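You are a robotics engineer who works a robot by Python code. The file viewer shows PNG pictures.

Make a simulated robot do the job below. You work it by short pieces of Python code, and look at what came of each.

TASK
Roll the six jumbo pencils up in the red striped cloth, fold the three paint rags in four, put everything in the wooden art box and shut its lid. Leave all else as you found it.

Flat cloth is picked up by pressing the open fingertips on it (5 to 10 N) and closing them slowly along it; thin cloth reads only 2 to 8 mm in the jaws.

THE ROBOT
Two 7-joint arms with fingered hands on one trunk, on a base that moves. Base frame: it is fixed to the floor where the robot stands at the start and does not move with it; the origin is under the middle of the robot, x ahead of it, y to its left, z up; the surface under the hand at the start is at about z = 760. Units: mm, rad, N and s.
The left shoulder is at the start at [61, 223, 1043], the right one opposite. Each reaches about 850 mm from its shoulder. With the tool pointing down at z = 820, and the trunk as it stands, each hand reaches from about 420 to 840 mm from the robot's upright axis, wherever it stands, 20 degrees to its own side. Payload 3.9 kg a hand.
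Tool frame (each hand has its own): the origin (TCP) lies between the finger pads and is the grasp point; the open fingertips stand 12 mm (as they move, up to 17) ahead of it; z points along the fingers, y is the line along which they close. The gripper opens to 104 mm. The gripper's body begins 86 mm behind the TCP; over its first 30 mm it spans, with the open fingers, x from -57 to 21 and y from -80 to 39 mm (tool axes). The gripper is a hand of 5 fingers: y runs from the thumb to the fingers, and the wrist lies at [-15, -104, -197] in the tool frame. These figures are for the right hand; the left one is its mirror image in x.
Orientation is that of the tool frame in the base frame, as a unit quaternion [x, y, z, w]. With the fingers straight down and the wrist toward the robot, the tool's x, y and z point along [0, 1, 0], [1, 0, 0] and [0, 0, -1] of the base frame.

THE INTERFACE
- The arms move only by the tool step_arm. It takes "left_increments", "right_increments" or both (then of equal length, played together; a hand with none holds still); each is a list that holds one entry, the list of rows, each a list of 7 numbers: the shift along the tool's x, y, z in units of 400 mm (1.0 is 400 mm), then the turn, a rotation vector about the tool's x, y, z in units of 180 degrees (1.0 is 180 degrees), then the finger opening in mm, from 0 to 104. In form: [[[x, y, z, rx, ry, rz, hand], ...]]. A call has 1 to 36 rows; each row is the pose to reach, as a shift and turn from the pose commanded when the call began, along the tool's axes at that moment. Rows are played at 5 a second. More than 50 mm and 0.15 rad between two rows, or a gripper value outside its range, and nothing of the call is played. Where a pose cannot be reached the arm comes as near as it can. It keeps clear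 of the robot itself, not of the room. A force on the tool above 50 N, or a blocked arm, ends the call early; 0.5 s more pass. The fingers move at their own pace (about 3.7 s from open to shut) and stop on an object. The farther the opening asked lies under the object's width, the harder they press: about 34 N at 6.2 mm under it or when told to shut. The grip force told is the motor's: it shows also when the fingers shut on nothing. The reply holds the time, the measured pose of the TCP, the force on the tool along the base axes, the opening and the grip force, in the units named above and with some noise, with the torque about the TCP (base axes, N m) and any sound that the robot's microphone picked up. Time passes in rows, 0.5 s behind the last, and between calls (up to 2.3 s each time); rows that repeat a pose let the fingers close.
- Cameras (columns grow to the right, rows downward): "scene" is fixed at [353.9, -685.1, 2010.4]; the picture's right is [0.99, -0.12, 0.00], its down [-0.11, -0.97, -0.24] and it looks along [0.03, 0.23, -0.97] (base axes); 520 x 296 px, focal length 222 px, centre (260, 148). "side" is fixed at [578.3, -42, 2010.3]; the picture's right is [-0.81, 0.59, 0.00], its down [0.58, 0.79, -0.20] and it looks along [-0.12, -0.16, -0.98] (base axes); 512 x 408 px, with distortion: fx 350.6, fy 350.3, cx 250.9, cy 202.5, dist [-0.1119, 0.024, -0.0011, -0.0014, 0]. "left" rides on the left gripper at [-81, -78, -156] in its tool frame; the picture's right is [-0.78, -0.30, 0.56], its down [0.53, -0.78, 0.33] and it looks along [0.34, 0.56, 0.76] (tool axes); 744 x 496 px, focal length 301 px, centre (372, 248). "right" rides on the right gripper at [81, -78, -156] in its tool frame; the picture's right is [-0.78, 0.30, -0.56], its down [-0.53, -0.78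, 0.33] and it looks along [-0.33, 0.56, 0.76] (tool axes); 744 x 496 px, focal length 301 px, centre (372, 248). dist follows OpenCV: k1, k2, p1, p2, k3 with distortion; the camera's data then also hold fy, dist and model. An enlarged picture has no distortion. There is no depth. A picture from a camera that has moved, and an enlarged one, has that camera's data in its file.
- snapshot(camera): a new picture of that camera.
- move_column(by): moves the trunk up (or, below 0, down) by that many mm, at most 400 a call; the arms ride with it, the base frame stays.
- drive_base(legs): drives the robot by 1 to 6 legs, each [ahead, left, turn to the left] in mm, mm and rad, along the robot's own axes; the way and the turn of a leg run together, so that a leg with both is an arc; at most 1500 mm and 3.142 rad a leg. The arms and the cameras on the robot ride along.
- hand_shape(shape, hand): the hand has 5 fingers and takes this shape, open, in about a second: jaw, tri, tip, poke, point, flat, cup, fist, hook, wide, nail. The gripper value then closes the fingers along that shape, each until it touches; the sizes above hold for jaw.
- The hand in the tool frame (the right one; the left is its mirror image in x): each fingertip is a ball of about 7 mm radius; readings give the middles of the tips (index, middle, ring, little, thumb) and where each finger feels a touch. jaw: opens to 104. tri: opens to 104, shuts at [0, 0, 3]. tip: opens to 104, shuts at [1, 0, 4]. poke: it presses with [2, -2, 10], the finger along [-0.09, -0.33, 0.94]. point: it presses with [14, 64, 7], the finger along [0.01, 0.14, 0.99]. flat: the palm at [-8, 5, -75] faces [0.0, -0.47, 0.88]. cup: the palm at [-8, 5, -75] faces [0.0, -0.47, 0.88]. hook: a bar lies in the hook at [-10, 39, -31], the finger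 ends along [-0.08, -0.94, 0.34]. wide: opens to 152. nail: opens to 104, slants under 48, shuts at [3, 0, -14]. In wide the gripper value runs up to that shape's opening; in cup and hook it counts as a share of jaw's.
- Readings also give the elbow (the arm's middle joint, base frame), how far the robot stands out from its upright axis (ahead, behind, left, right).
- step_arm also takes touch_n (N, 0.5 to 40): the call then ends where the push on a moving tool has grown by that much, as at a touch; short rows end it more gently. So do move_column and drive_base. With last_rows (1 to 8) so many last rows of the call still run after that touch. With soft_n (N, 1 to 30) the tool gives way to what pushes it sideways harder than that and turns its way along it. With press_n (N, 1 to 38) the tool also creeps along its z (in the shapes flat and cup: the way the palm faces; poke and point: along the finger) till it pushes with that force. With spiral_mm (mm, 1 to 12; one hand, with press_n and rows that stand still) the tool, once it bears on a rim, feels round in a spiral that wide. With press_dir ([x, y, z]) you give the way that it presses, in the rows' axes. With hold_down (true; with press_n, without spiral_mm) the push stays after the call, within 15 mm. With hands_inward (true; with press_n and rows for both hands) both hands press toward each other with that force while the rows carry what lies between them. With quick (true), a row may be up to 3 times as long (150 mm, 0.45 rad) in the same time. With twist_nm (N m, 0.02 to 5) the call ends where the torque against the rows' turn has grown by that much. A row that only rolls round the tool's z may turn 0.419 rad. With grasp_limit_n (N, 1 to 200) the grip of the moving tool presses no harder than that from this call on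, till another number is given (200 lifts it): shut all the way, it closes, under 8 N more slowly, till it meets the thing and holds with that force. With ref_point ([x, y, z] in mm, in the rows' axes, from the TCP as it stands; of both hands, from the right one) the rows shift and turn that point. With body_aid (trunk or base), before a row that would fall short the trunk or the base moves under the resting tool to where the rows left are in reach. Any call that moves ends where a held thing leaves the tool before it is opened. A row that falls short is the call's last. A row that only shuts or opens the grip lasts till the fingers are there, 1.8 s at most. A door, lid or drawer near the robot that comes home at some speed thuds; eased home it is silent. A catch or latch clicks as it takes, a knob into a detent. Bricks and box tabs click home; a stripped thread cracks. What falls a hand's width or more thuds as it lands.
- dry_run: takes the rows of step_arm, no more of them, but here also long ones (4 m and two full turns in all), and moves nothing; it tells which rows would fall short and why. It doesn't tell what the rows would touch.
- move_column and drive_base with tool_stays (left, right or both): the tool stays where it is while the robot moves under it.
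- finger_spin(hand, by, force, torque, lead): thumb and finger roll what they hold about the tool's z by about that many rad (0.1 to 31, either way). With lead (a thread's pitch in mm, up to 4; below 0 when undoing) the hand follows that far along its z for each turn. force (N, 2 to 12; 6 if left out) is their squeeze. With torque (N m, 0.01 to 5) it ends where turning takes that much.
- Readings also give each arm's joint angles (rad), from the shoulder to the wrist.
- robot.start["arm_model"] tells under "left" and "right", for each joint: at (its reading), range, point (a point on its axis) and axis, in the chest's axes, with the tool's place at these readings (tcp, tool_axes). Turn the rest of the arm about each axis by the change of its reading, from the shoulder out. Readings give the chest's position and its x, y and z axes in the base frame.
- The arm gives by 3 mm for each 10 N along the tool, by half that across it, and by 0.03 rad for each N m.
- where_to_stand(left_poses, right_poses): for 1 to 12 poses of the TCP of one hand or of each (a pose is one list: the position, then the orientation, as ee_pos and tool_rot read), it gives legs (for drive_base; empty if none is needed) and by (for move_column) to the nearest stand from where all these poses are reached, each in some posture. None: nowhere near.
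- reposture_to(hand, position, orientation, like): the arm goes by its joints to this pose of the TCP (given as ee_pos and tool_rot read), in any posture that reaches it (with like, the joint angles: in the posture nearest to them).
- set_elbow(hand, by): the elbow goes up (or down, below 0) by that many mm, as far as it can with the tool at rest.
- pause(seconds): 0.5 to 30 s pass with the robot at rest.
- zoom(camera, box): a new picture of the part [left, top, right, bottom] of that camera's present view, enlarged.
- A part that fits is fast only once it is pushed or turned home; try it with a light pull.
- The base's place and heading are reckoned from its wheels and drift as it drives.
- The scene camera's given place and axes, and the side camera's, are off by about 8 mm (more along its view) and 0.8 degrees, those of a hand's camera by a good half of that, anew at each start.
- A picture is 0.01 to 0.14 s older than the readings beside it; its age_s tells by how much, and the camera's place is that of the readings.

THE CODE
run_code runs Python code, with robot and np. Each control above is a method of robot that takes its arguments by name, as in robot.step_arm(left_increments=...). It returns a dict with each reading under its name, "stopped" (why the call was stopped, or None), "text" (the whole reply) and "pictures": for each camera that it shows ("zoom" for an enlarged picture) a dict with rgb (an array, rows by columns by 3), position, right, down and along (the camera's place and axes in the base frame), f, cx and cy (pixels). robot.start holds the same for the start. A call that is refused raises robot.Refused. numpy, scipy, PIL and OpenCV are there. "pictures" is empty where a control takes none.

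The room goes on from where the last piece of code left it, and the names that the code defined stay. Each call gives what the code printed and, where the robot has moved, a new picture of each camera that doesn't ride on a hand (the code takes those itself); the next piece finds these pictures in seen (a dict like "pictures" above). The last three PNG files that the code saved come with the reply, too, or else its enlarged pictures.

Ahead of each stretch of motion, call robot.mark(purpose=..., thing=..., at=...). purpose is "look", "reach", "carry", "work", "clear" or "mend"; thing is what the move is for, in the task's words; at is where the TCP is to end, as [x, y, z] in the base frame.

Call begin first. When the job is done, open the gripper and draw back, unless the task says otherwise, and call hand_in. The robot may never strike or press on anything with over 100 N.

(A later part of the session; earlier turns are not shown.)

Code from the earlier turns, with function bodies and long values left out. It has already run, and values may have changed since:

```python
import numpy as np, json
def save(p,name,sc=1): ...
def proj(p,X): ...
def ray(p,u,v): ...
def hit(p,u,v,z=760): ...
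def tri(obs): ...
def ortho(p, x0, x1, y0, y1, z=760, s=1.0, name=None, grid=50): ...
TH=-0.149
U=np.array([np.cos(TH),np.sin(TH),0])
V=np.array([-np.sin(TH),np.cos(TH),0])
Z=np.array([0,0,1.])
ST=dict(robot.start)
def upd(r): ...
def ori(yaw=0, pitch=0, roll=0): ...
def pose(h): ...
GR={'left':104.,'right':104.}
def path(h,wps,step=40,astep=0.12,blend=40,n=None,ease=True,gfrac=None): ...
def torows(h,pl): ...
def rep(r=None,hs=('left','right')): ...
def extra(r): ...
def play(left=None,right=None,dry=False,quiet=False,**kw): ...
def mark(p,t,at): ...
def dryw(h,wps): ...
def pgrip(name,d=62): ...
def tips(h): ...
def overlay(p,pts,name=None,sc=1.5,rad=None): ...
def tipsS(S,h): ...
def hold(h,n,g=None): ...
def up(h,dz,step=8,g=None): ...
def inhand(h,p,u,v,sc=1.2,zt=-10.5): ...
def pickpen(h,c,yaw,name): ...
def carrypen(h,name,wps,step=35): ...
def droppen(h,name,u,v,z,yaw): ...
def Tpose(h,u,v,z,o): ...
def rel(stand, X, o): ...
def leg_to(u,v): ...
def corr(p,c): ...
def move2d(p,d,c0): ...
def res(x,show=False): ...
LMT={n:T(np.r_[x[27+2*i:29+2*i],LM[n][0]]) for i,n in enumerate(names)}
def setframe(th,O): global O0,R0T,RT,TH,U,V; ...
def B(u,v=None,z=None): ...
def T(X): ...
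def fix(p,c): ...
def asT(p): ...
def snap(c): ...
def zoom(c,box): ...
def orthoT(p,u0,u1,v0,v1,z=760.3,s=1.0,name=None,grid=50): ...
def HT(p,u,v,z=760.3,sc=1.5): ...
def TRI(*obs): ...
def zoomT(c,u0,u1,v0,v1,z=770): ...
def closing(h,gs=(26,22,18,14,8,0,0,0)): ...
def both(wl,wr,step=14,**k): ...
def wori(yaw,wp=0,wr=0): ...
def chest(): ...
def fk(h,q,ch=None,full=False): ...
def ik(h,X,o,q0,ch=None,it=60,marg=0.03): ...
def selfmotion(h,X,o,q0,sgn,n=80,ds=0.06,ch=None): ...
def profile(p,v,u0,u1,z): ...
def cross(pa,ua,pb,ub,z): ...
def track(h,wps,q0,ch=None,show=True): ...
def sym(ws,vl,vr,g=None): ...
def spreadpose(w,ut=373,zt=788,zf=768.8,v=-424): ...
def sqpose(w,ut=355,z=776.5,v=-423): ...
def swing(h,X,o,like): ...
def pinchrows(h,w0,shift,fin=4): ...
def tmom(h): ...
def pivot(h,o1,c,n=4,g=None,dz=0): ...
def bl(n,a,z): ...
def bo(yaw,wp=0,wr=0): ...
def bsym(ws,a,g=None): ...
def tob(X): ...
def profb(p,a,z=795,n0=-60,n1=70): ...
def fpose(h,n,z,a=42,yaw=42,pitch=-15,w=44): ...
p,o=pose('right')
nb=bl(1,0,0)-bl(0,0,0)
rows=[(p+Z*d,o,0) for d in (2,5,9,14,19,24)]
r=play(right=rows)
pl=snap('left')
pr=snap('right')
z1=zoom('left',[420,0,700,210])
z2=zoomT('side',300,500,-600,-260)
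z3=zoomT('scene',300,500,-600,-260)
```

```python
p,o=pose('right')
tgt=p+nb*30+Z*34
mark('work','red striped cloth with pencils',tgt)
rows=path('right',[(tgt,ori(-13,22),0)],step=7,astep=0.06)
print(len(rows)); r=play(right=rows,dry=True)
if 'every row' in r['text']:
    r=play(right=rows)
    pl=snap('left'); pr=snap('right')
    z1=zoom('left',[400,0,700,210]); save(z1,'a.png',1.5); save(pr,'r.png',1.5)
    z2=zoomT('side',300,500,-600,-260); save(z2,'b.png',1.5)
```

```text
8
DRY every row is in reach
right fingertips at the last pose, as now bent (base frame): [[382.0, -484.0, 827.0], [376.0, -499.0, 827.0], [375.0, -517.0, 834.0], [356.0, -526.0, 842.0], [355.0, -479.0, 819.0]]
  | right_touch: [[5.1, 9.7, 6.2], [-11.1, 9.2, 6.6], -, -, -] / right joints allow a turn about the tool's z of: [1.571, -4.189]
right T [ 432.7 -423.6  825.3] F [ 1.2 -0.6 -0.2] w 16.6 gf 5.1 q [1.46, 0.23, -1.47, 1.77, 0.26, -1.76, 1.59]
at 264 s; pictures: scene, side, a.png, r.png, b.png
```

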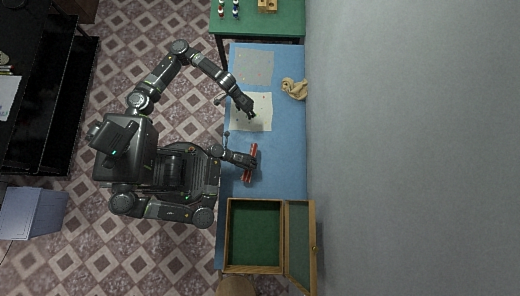

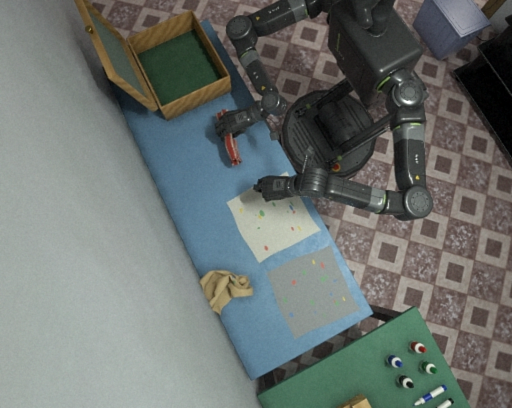

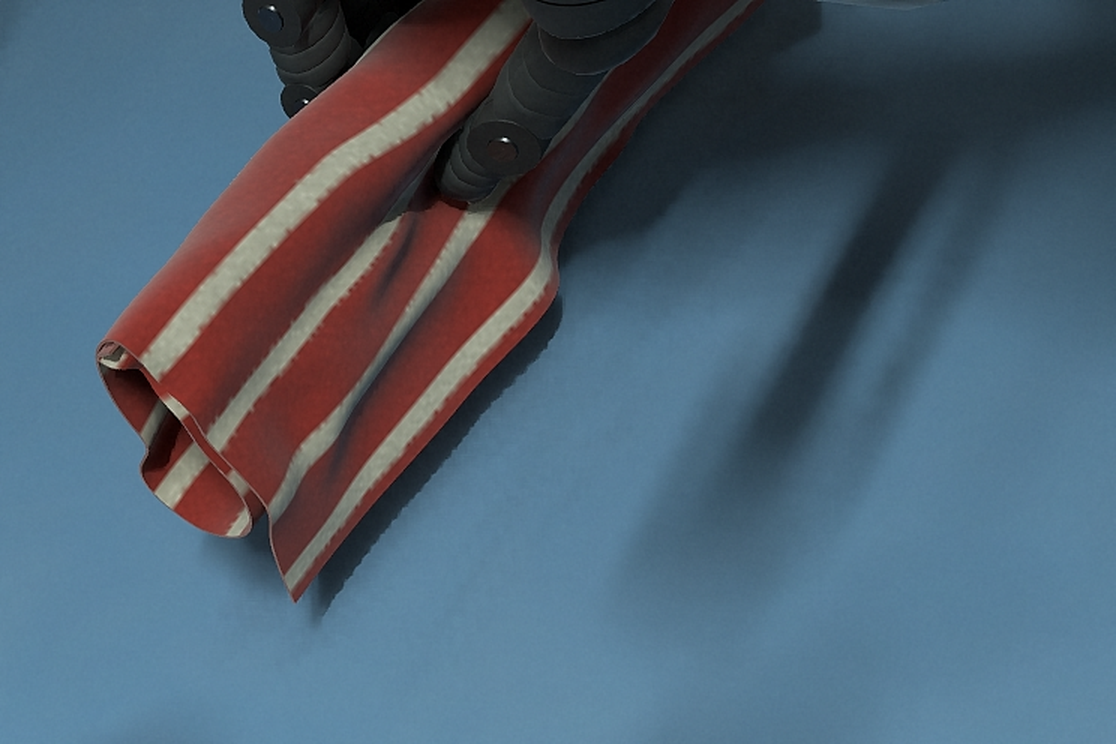

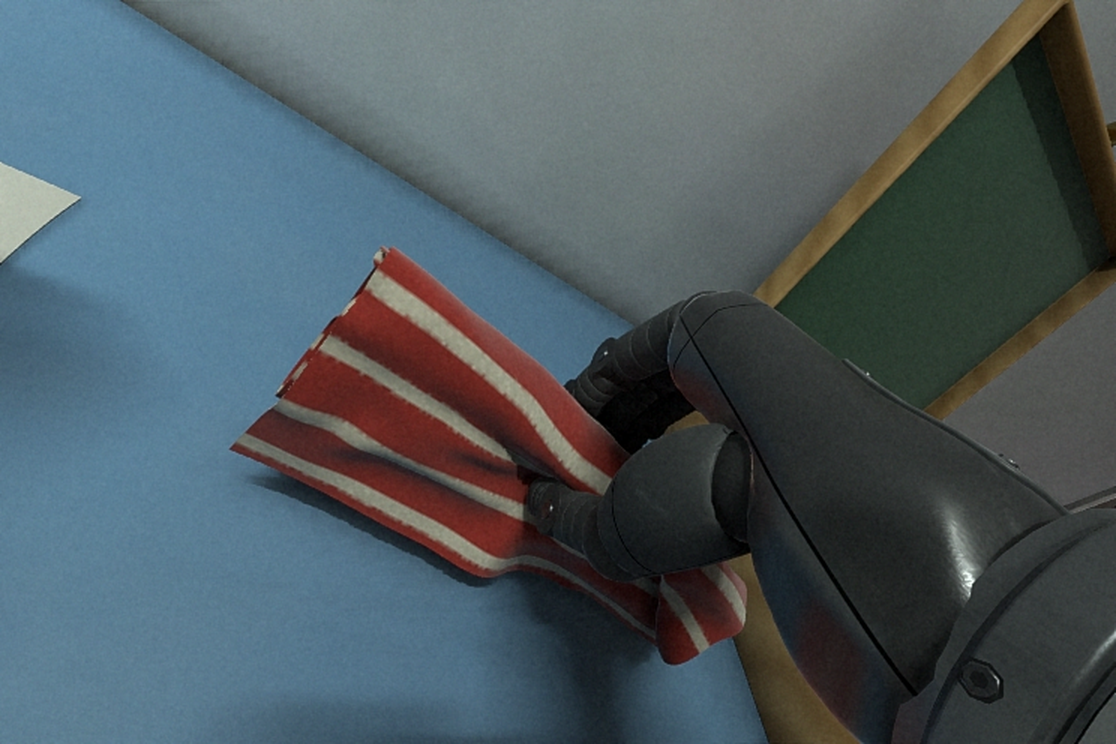

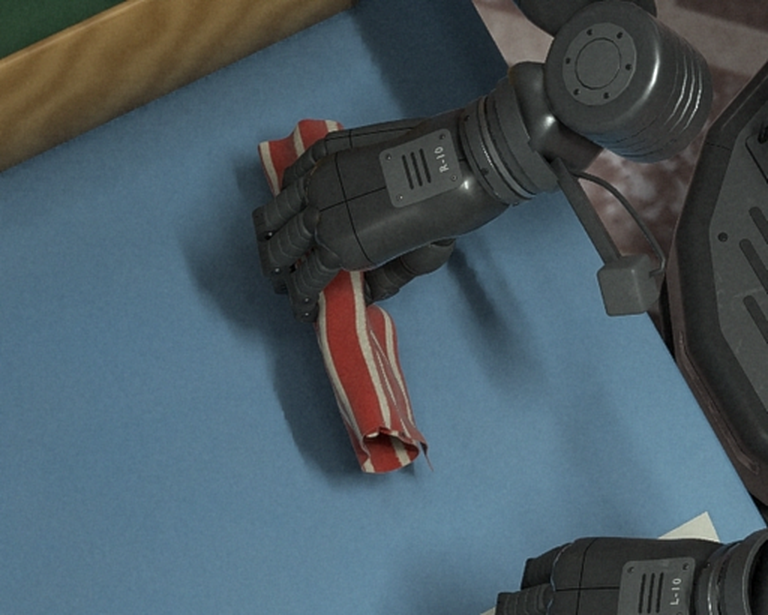

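```python
print(TRI((z1,297,600,1.5),(pr,231,449,1.5)))
print(TRI((z1,110,345,1.5),(pr,385,248,1.5)))
print(TRI((z1,555,300,1.5),(pr,487,577,1.5)))
print(TRI((z1,268,512,1.5),(pr,278,400,1.5)))
print([T(t).round(1) for t in tips('right')])
```

```text
(array([ 422.2, -316.5,  790.6]), [0.44290132523998726, 0.44290132524013515])
(array([ 449.4, -328.7,  866.3]), [1.0804739414549207, 1.0804739414551054])
(array([ 404.1, -420.3,  775.4]), [0.4741350804719638, 0.47413508047208786])
(array([ 422.2, -321.4,  821. ]), [0.7687248915974283, 0.7687248915974391])
[array([ 449.4, -421.5,  828.5]), array([ 445.1, -437.1,  828.3]), array([ 446.4, -454.7,  833.8]), array([ 430. , -467. ,  840.6]), array([ 421.7, -420. ,  817.5])]
at 264 s; pictures: none, as the robot has not moved
```

```python
p,o=pose('right')
w1=p-nb*6-Z*16; w2=p-nb*34-Z*27; w3=p-nb*58-Z*36
mark('work','red striped cloth with pencils',w3)
rows=path('right',[(w1,ori(-13,22),0),(w2,ori(-13,20),0),(w3,ori(-13,16),0)],step=8,astep=0.06,blend=12)
print(len(rows)); r=play(right=rows,dry=True)
if 'every row' in r['text']:
    r=play(right=rows)
    pl=snap('left'); pr=snap('right')
    z1=zoom('left',[440,0,744,230]); save(z1,'a.png',1.5); save(pr,'r.png',1.5)
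    z2=zoomT('side',280,500,-600,-260); save(z2,'b.png',1.5)
```

```text
11
DRY every row is in reach
right fingertips at the last pose, as now bent (base frame): [[327.0, -462.0, 790.0], [321.0, -478.0, 790.0], [322.0, -496.0, 796.0], [304.0, -506.0, 805.0], [300.0, -457.0, 783.0]]
  | right_touch: [[6.2, 9.7, 7.4], [-11.8, 9.8, 6.6], -, -, -] / right joints allow a turn about the tool's z of: [1.222, -4.538]
right T [ 375.3 -410.7  790.9] F [ 2.  -1.2  2.5] w 14.7 gf 6.1 q [1.37, 0.2, -1.48, 1.86, 0.29, -1.86, 1.64]
at 268 s; pictures: scene, side, a.png, r.png, b.png
```

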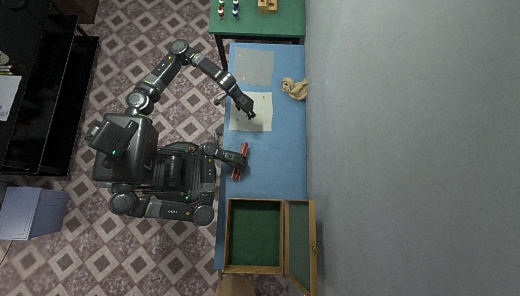

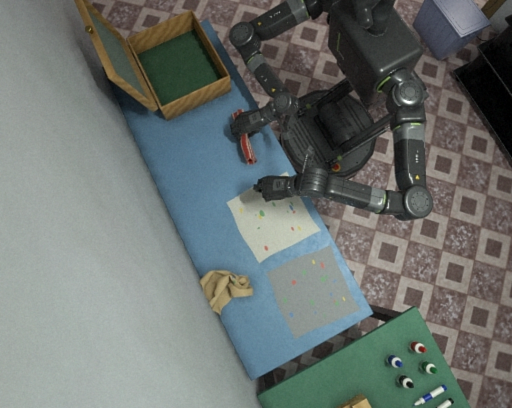

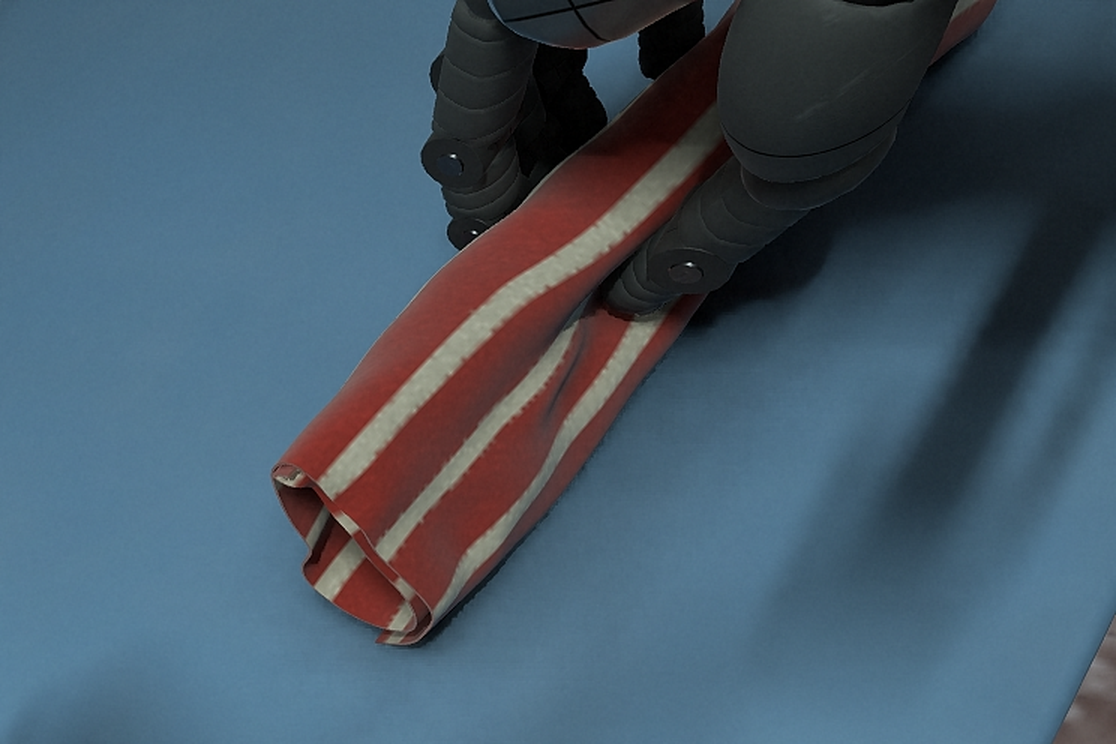

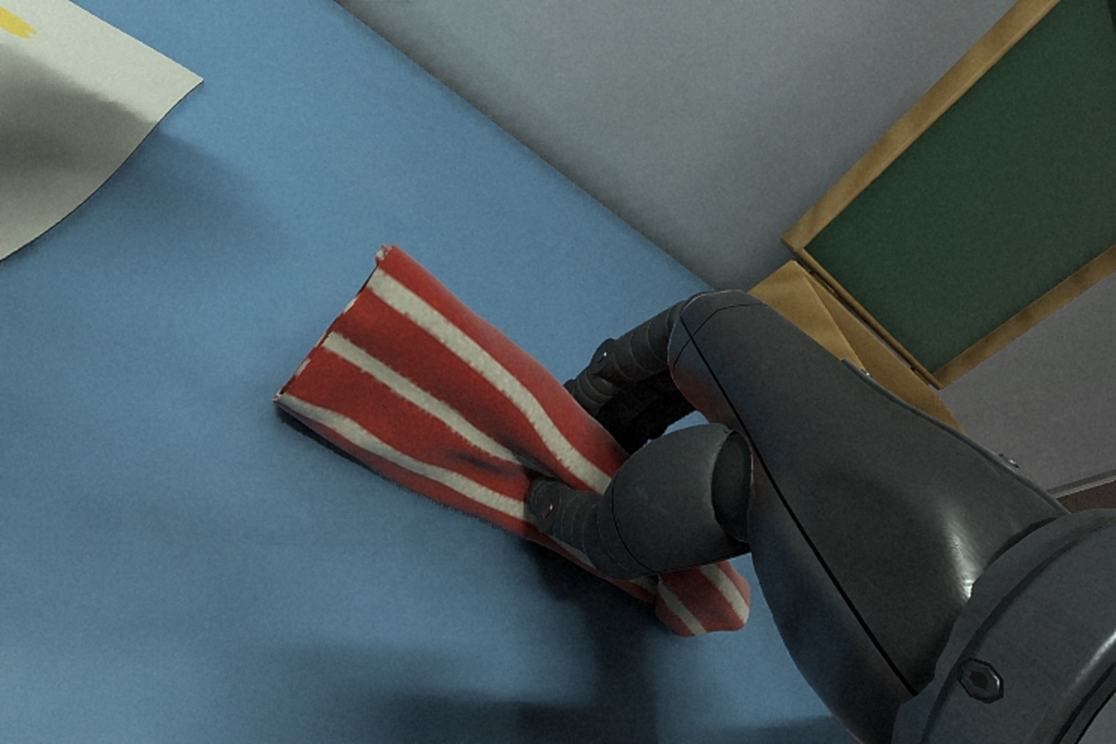

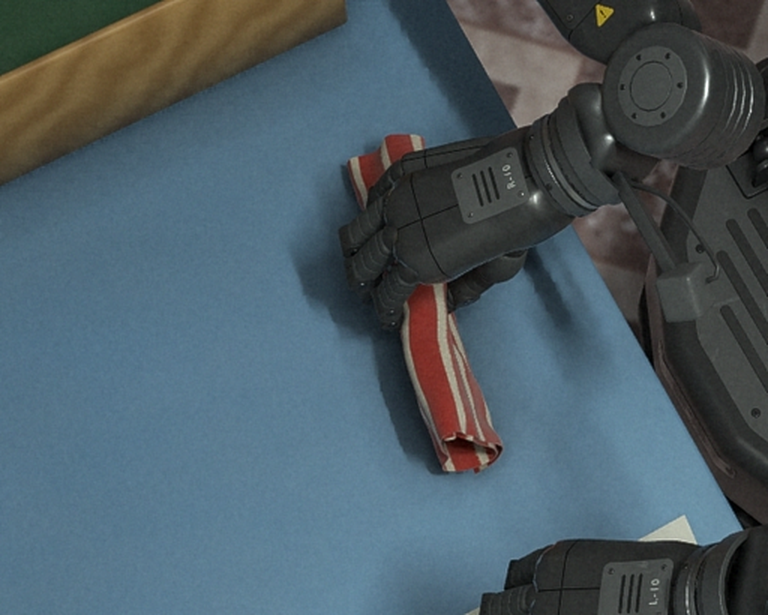

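```python
p,o=pose('right')
ws=[20,26,32,38,44,50,56,60]
rows=[(p-nb*s,o,w) for w,s in zip(ws,[1,4,9,14,20,26,31,34])]
pe=rows[-1][0]
rows+=[(pe+Z*dz+nb*dn,o,w) for dz,dn,w in[(3,2,65),(12,5,70),(28,7,72),(48,8,72),(62,8,72),(68,8,72)]]
mark('clear','red striped cloth with pencils',rows[-1][0])
r=play(right=rows,dry=True)
if 'every row' in r['text']:
    r=play(right=rows)
    pl=snap('left'); pr=snap('right')
    z1=zoom('left',[440,0,744,230]); save(z1,'a.png',1.5); save(pr,'r.png',1.5)
    z2=zoomT('side',280,500,-600,-260); save(z2,'b.png',1.5)
```

```text
DRY every row is in reach
right fingertips at the last pose, as now bent (base frame): [[304.0, -453.0, 858.0], [297.0, -469.0, 859.0], [298.0, -487.0, 864.0], [279.0, -496.0, 873.0], [277.0, -448.0, 851.0]]
  | right joints allow a turn about the tool's z of: [1.222, -4.538]
right T [ 350.6 -404.8  857.9] F [ 0.9 -0.2  0.7] w 70.3 gf 0.1 q [1.56, 0.17, -1.47, 1.96, 0.5, -1.99, 1.72]
at 272 s; pictures: scene, side, a.png, r.png, b.png
```

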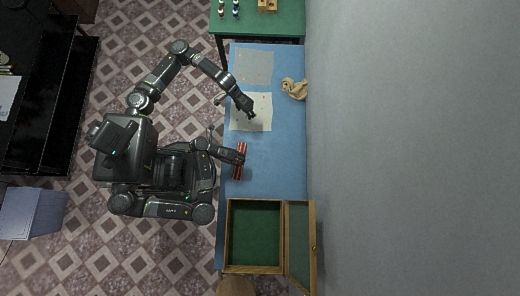

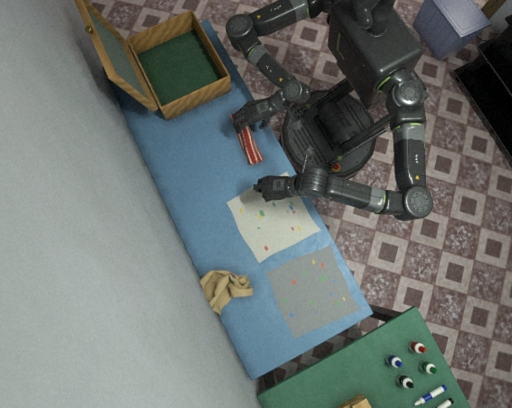

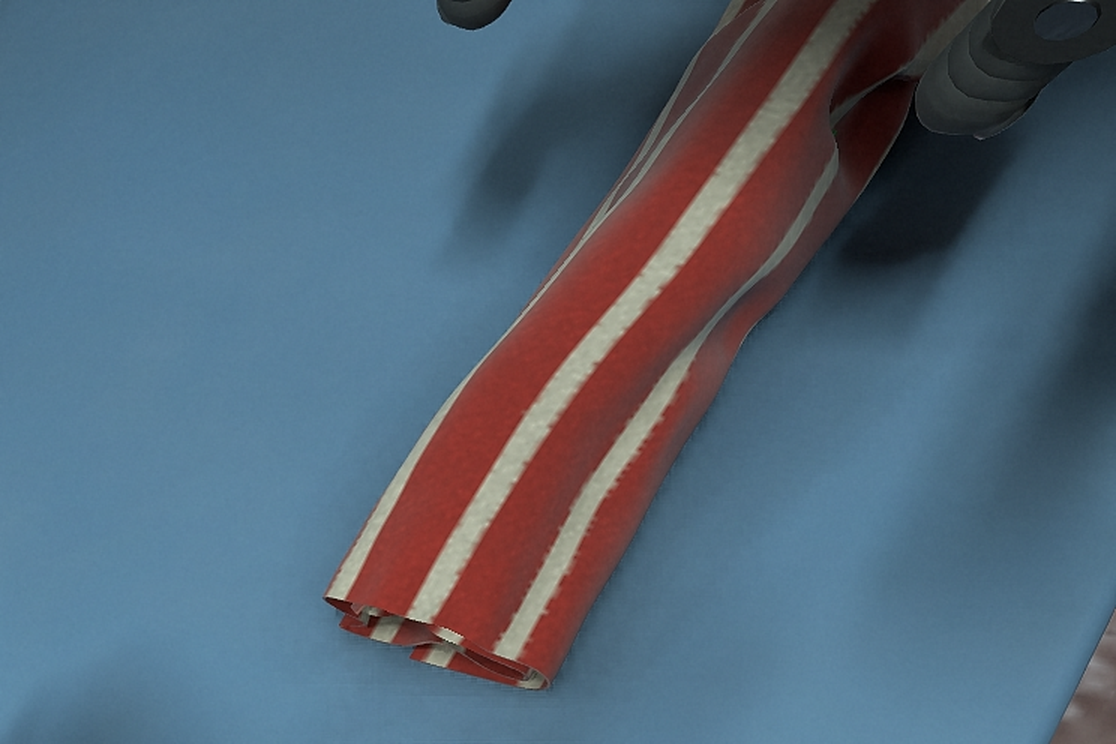

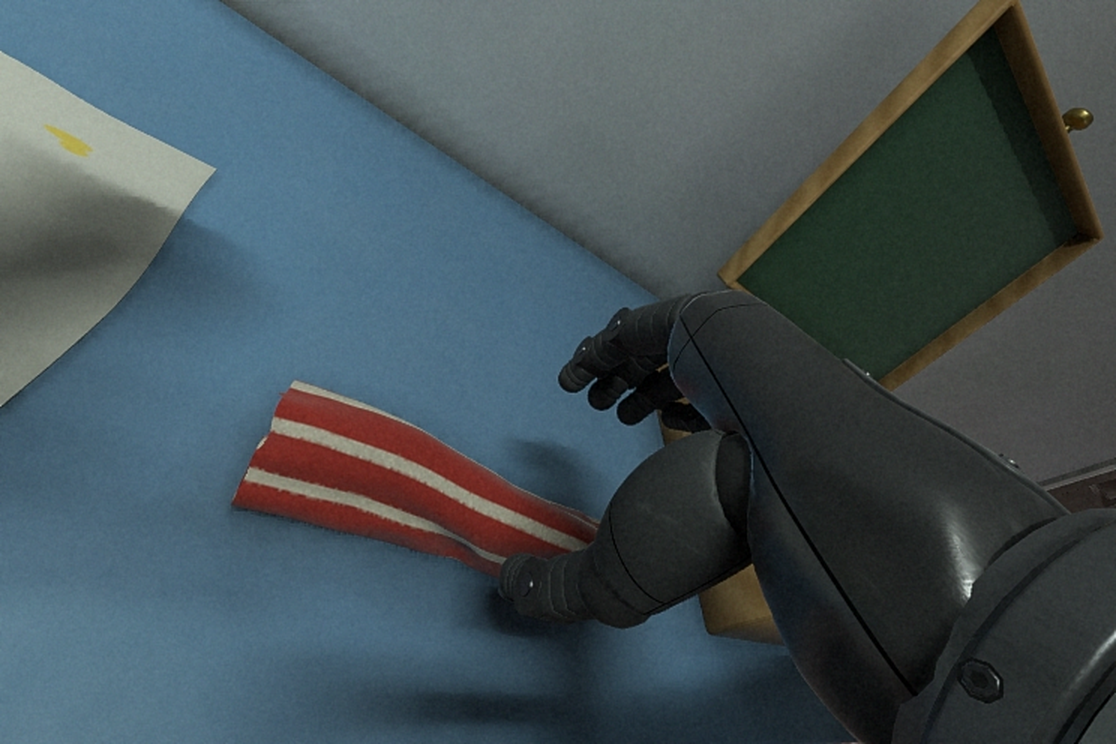

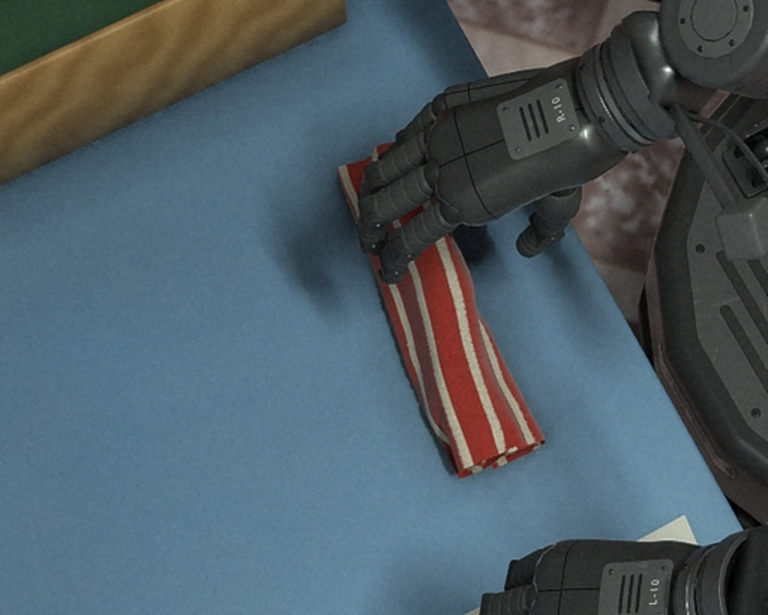

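```python
print(LMT)
sd=snap('side'); orthoT(sd,-500,780,-700,900,s=0.8,name='a.png',grid=100)
```

```text
{'cFL': array([ 548.3, -314.9,  760.3]), 'cNL': array([ 289.5, -309.4,  760.3]), 'cFR': array([ 544.3, -534.8,  760.3]), 'cNR': array([ 285.3, -529.1,  760.3]), 'wFR': array([ 540.5, -226.4,  760.3]), 'wFL': array([537.7,  22.6, 760.3]), 'wNL': array([287.4,  22.9, 760.3]), 'g1': array([479.9, -88.6, 760.3]), 'g2': array([ 444.8, -130.9,  760.3]), 'g3': array([ 409.1, -179. ,  760.3]), 'r1': array([491. , -13.2, 760.3]), 'b1': array([ 337.4, -163.9,  760.3]), 'gFL': array([551.7, 310.5, 760.3]), 'gb': array([523.1, 232.1, 760.3]), 'gg': array([518.6, 177.2, 760.3]), 'gr': array([461.6, 137.2, 760.3]), 'gNL': array([303.5, 331.9, 760.3]), 'bt': array([613. , -73. , 765.3]), 'ot': array([ 686.8, -103.8,  765.3]), 'pt': array([ 587.6, -266.8,  765.3]), 'gt': array([596.4, 192.3, 765.3]), 'bFL': array([ 597. , -620.9,  759.3]), 'bNL': array([ 321. , -617.6,  759.3])}
at 272 s; pictures: a.png
```

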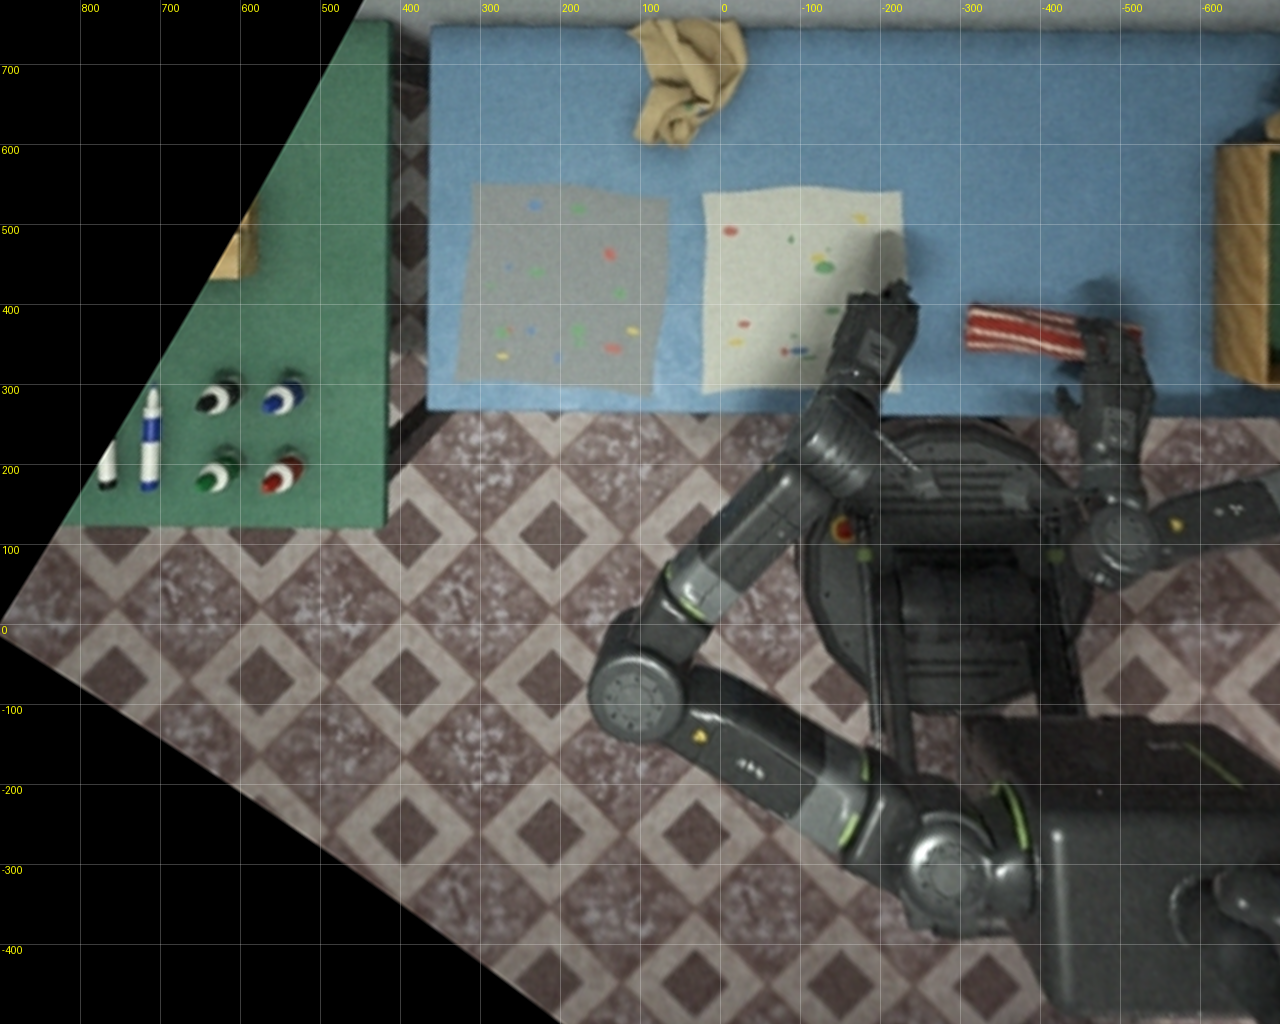

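```python
ST_=(-150,40)
def chk(h,L,st=ST_,q0=None):
    print(h)
    return track(h,[rel(st,B(*x),o) for x,o in L],q0 if q0 is not None else ST[h+'_joint angles'])
chk('left',[((312,0,820),ori(-21)),((312,0,772),ori(-21)),((415,0,840),ori(-21)),((495,0,790),ori(-21)),((477,30,830),ori(-60)),((477,0,772),ori(-90)),((477,-100,840),ori(-90)),((477,-183,790),ori(-90)),((400,100,860),ori(-50)),((325,305,772),ori(-16)),((505,290,790),ori(-16))])
chk('right',[((312,-205,820),ori(21)),((312,-205,772),ori(21)),((415,-205,840),ori(21)),((495,-205,790),ori(21)),((400,-100,860),ori(21)),((305,105,772),ori(26)),((490,90,790),ori(26)),((470,95,772),ori(95)),((490,270,790),ori(95))]);
```

```text
left
   left [1.66, 0.33, -1.55, 1.99, 0.86, -1.43, 1.33] err 0 0.0 elbow [ 229.6 -111.2 1010.2] wrist [ 223.7 -414.1 1017.2]
   left [1.55, 0.33, -1.6, 1.96, 0.73, -1.39, 1.34] err 0 0.0 elbow [ 224.6 -111.2  977.3] wrist [ 223.6 -414.2  969.2]
   left [1.68, 0.28, -1.49, 1.61, 0.96, -1.28, 1.03] err 0 0.0 elbow [ 233.8 -125.7 1017.9] wrist [ 326.6 -413.6 1037.2]
   left [1.57, 0.17, -1.45, 1.22, 0.93, -1.11, 0.77] err 0 0.0 elbow [ 235.7 -162.8  983.1] wrist [ 406.6 -413.   987.2]
   left [1.57, 0.29, -1.3, 1.19, 1.45, -1.08, -0.21] err 0 0.0 elbow [ 229.7 -122.4  989.3] wrist [ 441.  -336.4 1027.2]
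   left [1.51, 0.04, -1.2, 0.68, 1.69, -1.25, -1.05] err 0 0.0 elbow [ 234.6 -204.9  968.6] wrist [ 495.2 -359.5  969.3]
   left [1.7, -0.3, -1.26, 0.27, 1.8, -1.27, -1.08] err 15 0.02 elbow [ 221.6 -312.9 1030.7] wrist [ 488.3 -456.9 1035.7]
   left [1.58, -0.27, -1.32, 0.36, 1.75, -1.11, -0.97] err 102 0.14 elbow [ 221.9 -302.5  993.2] wrist [ 478.7 -461.9  971.8]
   left [1.66, 0.63, -1.4, 1.73, 1.37, -1.07, 0.25] err 0 0.0 elbow [ 189.1  -19.4 1018.6] wrist [ 347.2 -275.1 1057.2]
   left [1.35, 1.25, -1.37, 2.16, 0.93, -0.99, 0.77] err 0 0.0 elbow [ 28.3 106.8 995.8] wrist [ 230.7 -117.3  969.2]
   left [1.46, 0.79, -1.27, 1.42, 1.13, -1.02, 0.38] err 0 0.0 elbow [149.4  21.7 974.4] wrist [ 410.8 -131.2  987.2]
right
   right [1.42, 1.27, -1.29, 2.2, 1.11, -1.06, 0.64] err 0 0.0 elbow [  26.5 -950.8 1010.9] wrist [ 225.3 -722.2 1017.3]
   right [1.25, 1.25, -1.26, 2.18, 0.97, -0.98, 0.67] err 0 0.0 elbow [  24.8 -948.5  989.9] wrist [ 225.3 -722.1  969.3]
   right [1.43, 1.01, -1.16, 1.81, 1.19, -1.14, 0.42] err 0 0.0 elbow [  97.1 -911.7  990.7] wrist [ 328.4 -721.5 1037.3]
   right [1.38, 0.8, -1.16, 1.43, 1.17, -1.03, 0.22] err 0 0.0 elbow [ 143.1 -865.7  963.3] wrist [ 408.4 -721.   987.3]
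   right [1.5, 0.79, -1.2, 1.9, 1.06, -1.3, 0.7] err 0 0.0 elbow [ 151.9 -864.5  990. ] wrist [ 312.6 -616.5 1057.3]
   right [1.44, 0.3, -1.48, 1.95, 0.69, -1.41, 1.18] err 0 0.0 elbow [ 218.1 -722.1  945.2] wrist [ 221.5 -420.   969.2]
   right [1.53, 0.18, -1.38, 1.23, 0.94, -1.09, 0.65] err 0 0.0 elbow [ 233.2 -682.1  973.7] wrist [ 406.5 -433.9  987.3]
   right [1.52, -0.01, -1.2, 0.61, 1.72, -1.3, -1.17] err 0 0.0 elbow [ 234.7 -621.8  973.7] wrist [ 498.1 -471.8  969.3]
   right [1.62, -0.37, -1.28, 0.06, 1.83, -1.2, -1.24] err 92 0.12 elbow [ 210.9 -507.2 1007.5] wrist [ 490.9 -397.7  969.2]
at 272 s; pictures: none, as the robot has not moved
```

```python
leg=leg_to(-130,-100); print(leg)
mark('reach','cream paint rag',B(370,-82,858))
r=upd(robot.drive_base(legs=[leg])); extra(r); rep(r)
r=upd(robot.hand_shape(shape='tri',hand='right')); GR['right']=104
print(ST['robot x, y, heading'],T([*ST['robot x, y, heading'][:2],0]))
pl=snap('left'); pr=snap('right'); save(pl,'l.png',1.5); save(pr,'r.png',1.5)
```

```text
[17.164619181632617, 327.81800994462895, -0.00591144611870037]
left T [408.8 155.6 880.3] F [-0.2  0.   0. ] w 60.1 gf 0.0 q [1.63, 1.12, -1.3, 1.85, 1.49, -1.09, 0.13]
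right T [368.5 -79.8 857.8] F [ 0.7 -0.9  0.8] w 70.3 gf 0.0 q [1.56, 0.18, -1.47, 1.96, 0.5, -1.99, 1.72]
[-145.2, -73.5, -0.151] [-132.3  -91.3    0. ]
at 275 s; pictures: scene, side, l.png, r.png
```

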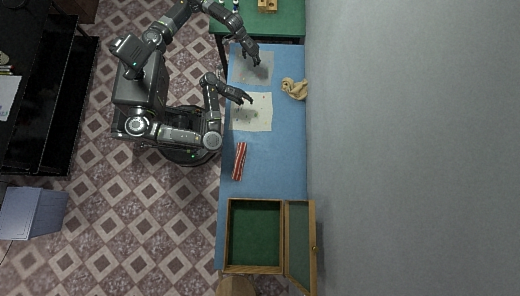

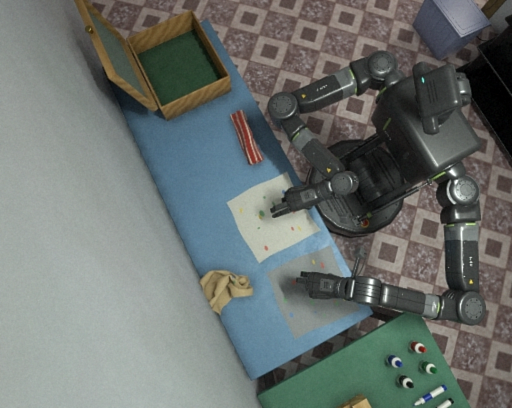

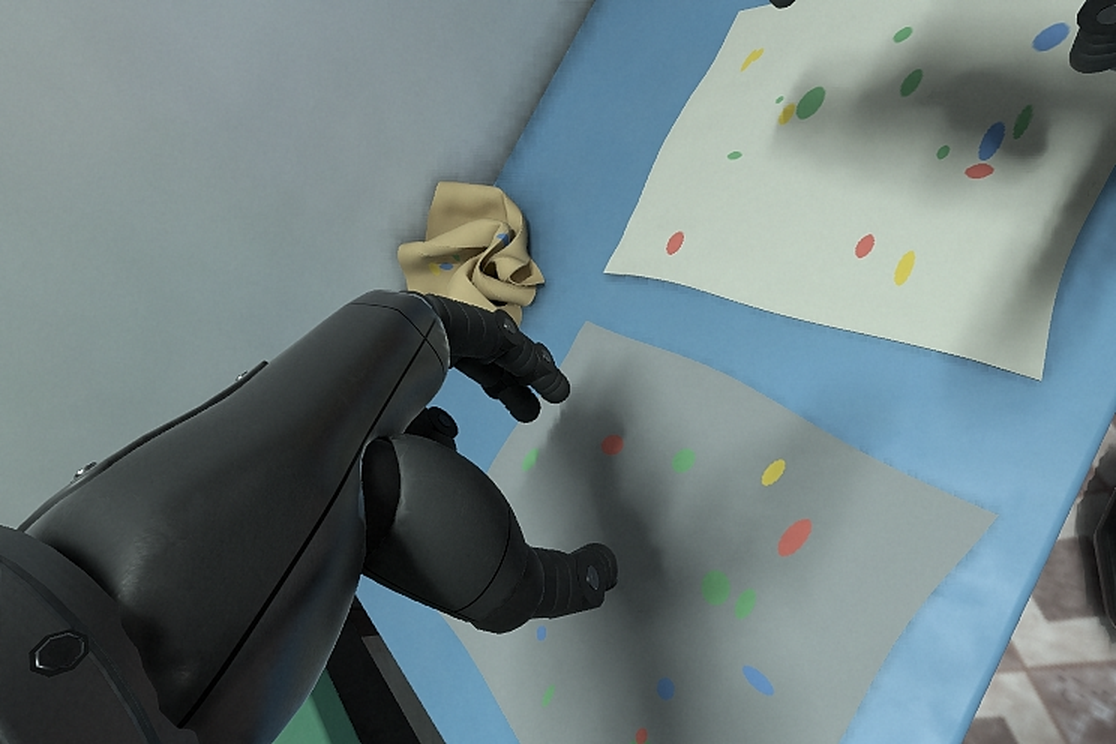

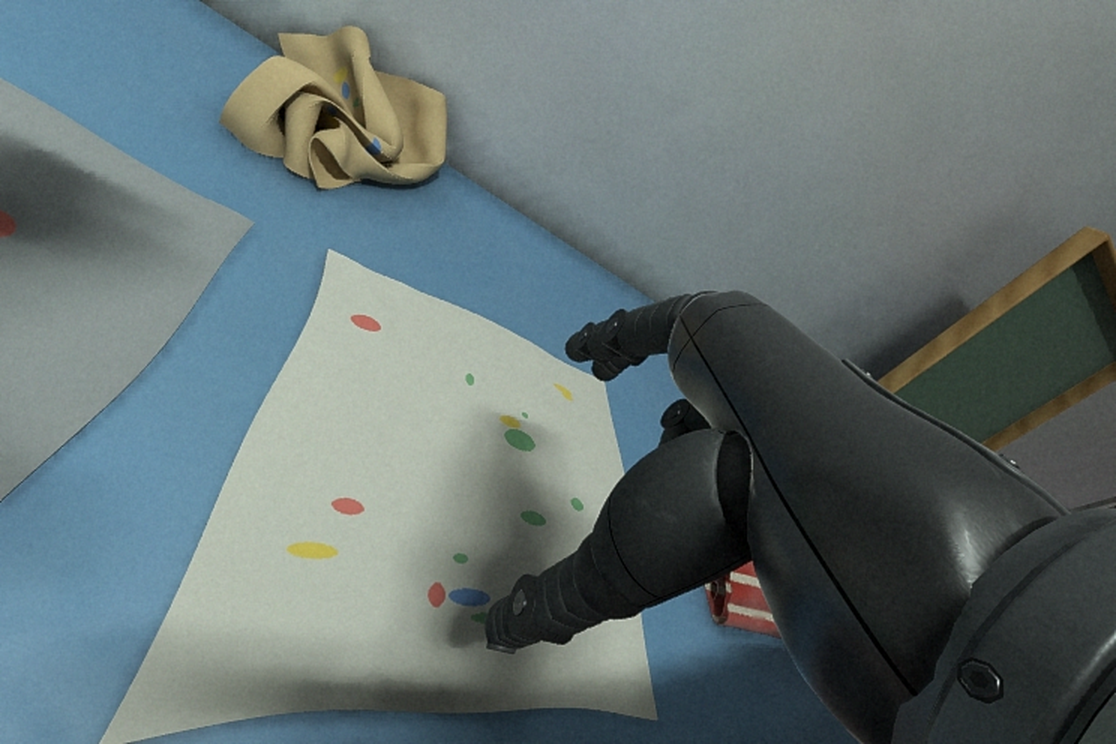

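```python
obs={'wFL':[(pl,604,273),(pr,328,249)],'wNL':[(pl,1042,379)],'wFR':[(pl,739,12)],'g1':[(pl,735,155),(pr,470,379)],'g2':[(pl,810,102),(pr,520,440)],'g3':[(pl,903,35),(pr,577,504)],'r1':[(pl,675,243),(pr,366,323)],'b1':[(pl,1050,37)],'gr':[(pl,612,444)],'gg':[(pl,531,460)]}
for k,L in obs.items():
    print(k,LMT[k],[ (HT(p,x,y)-LMT[k])[:2].round(1).tolist() for p,x,y in L])
print('wNR',HT(pr,657,719),'gFR',HT(pl,586,321),HT(pr,254,223),'gNR',HT(pl,998,516))
orthoT(pr,240,760,-300,200,s=1.6,name='a.png'); orthoT(pl,240,760,-250,370,s=1.6,name='b.png')
```

```text
wFL [537.7  22.6 760.3] [[2.4, 3.2], [1.9, 5.8]]
wNL [287.4  22.9 760.3] [[-1.2, 3.2]]
wFR [ 540.5 -226.4  760.3] [[2.3, 2.4]]
g1 [479.9 -88.6 760.3] [[1.2, 3.2], [0.5, 5.7]]
g2 [ 444.8 -130.9  760.3] [[1.9, 2.6], [0.4, 5.6]]
g3 [ 409.1 -179.   760.3] [[0.7, 3.1], [0.4, 5.2]]
r1 [491.  -13.2 760.3] [[1.3, 3.6], [-0.0, 5.7]]
b1 [ 337.4 -163.9  760.3] [[0.8, 2.8]]
gr [461.6 137.2 760.3] [[0.4, 4.9]]
gg [518.6 177.2 760.3] [[-1.2, 4.8]]
wNR [ 289.1 -222.1  760.3] gFR [533.2  67.7 760.3] [531.2  69.1 760.3] gNR [280.9  89.6 760.3]
at 275 s; pictures: a.png, b.png
```

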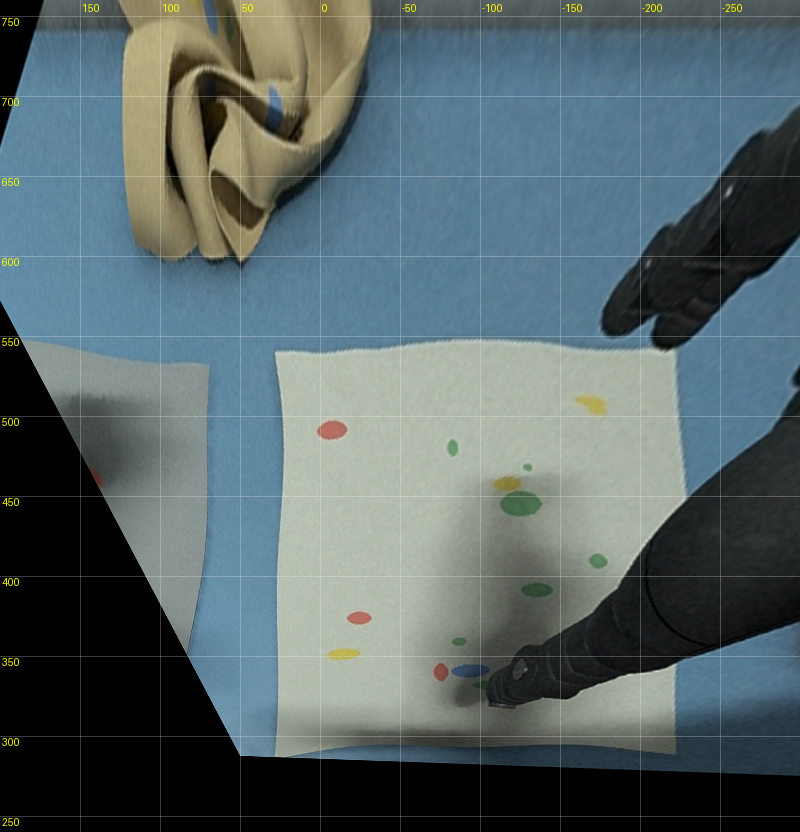

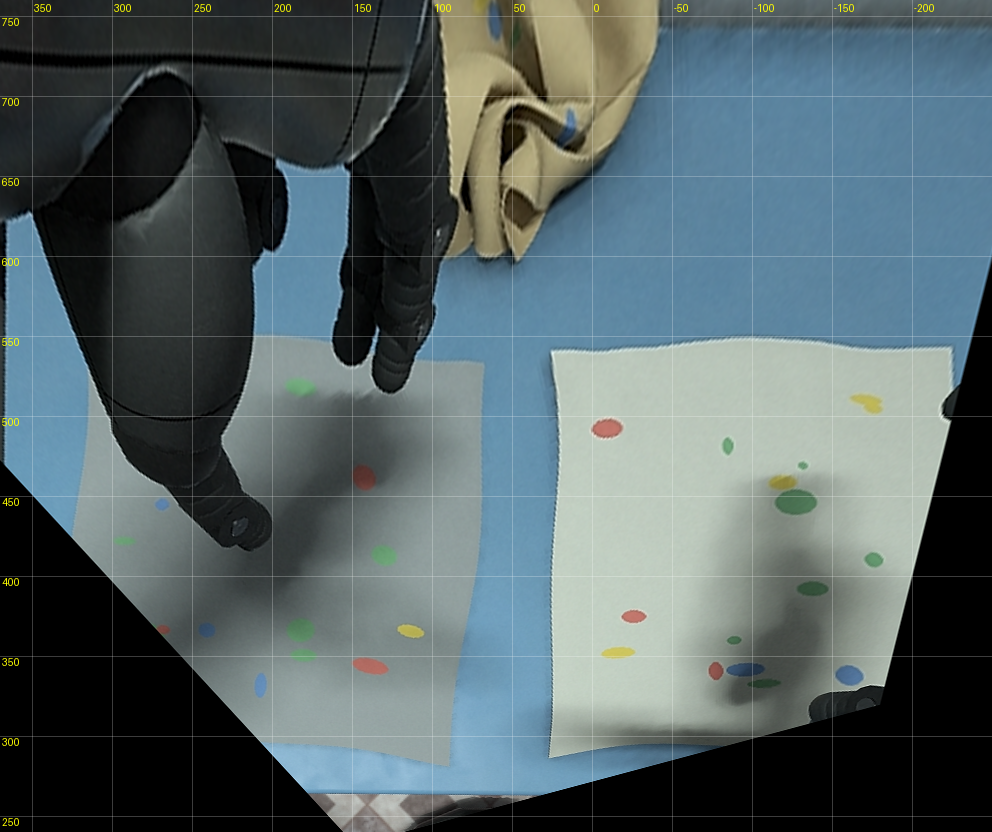

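```python
setframe(TH,O0+U*0.8+V*4.2)
def pinchpose(thumb,yaw,w,z=775.5,pitch=-0.7):
    d=np.array([np.cos(np.radians(yaw)),np.sin(np.radians(yaw))]); c=np.array(thumb,float)+d*(w/2+11)
    return B(c[0],c[1],z),ori(yaw,pitch)
W0=46
PL,OL=pinchpose((286.5,7),-21,W0); PR,OR=pinchpose((287,-211),21,W0)
print(T(PL),T(PR))
mark('reach','cream paint rag',PR)
wl=[(PL+Z*45+V*25,OL,W0),(PL+Z*20,OL,W0),(PL,OL,W0)]
wr=[(PR+Z*55+V*10,OR,W0+10),(PR+Z*20,OR,W0),(PR,OR,W0)]
d=both(wl,wr,step=18,astep=0.07,blend=25); print(len(d['left']))
r=play(**d,dry=True)
if 'every row' in r['text']:
    r=play(**d)
    pl=snap('left'); pr=snap('right'); save(pl,'l.png',1.5); save(pr,'r.png',1.5)
```

```text
[318.2  -5.2 775.5] [ 318.7 -198.8  775.5]
15
DRY every row is in reach
left fingertips at the last pose, as now bent (base frame): [[342.0, -75.0, 771.0], [351.0, -60.0, 771.0], [321.0, -25.0, 831.0], [326.0, -15.0, 838.0], [281.0, -31.0, 773.0]]
right fingertips at the last pose, as now bent (base frame): [[342.0, -219.0, 772.0], [346.0, -237.0, 771.0], [286.0, -267.0, 830.0], [287.0, -278.0, 836.0], [228.0, -254.0, 775.0]]
  | left joints allow a turn about the tool's z of: [4.014, -1.92] / right joints allow a turn about the tool's z of: [1.92, -3.84]
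left T [318.2  -6.1 775.4] F [0.1 0.1 0. ] w 46.0 gf 0.1 q [1.44, 0.79, -1.48, 2.24, 0.75, -1.31, 1.14]
right T [ 318.6 -198.7  775.6] F [-0.1 -0.6  0.5] w 46.2 gf 0.1 q [1.41, 0.8, -1.44, 2.23, 0.76, -1.31, 1.1]
at 279 s; pictures: scene, side, l.png, r.png
```

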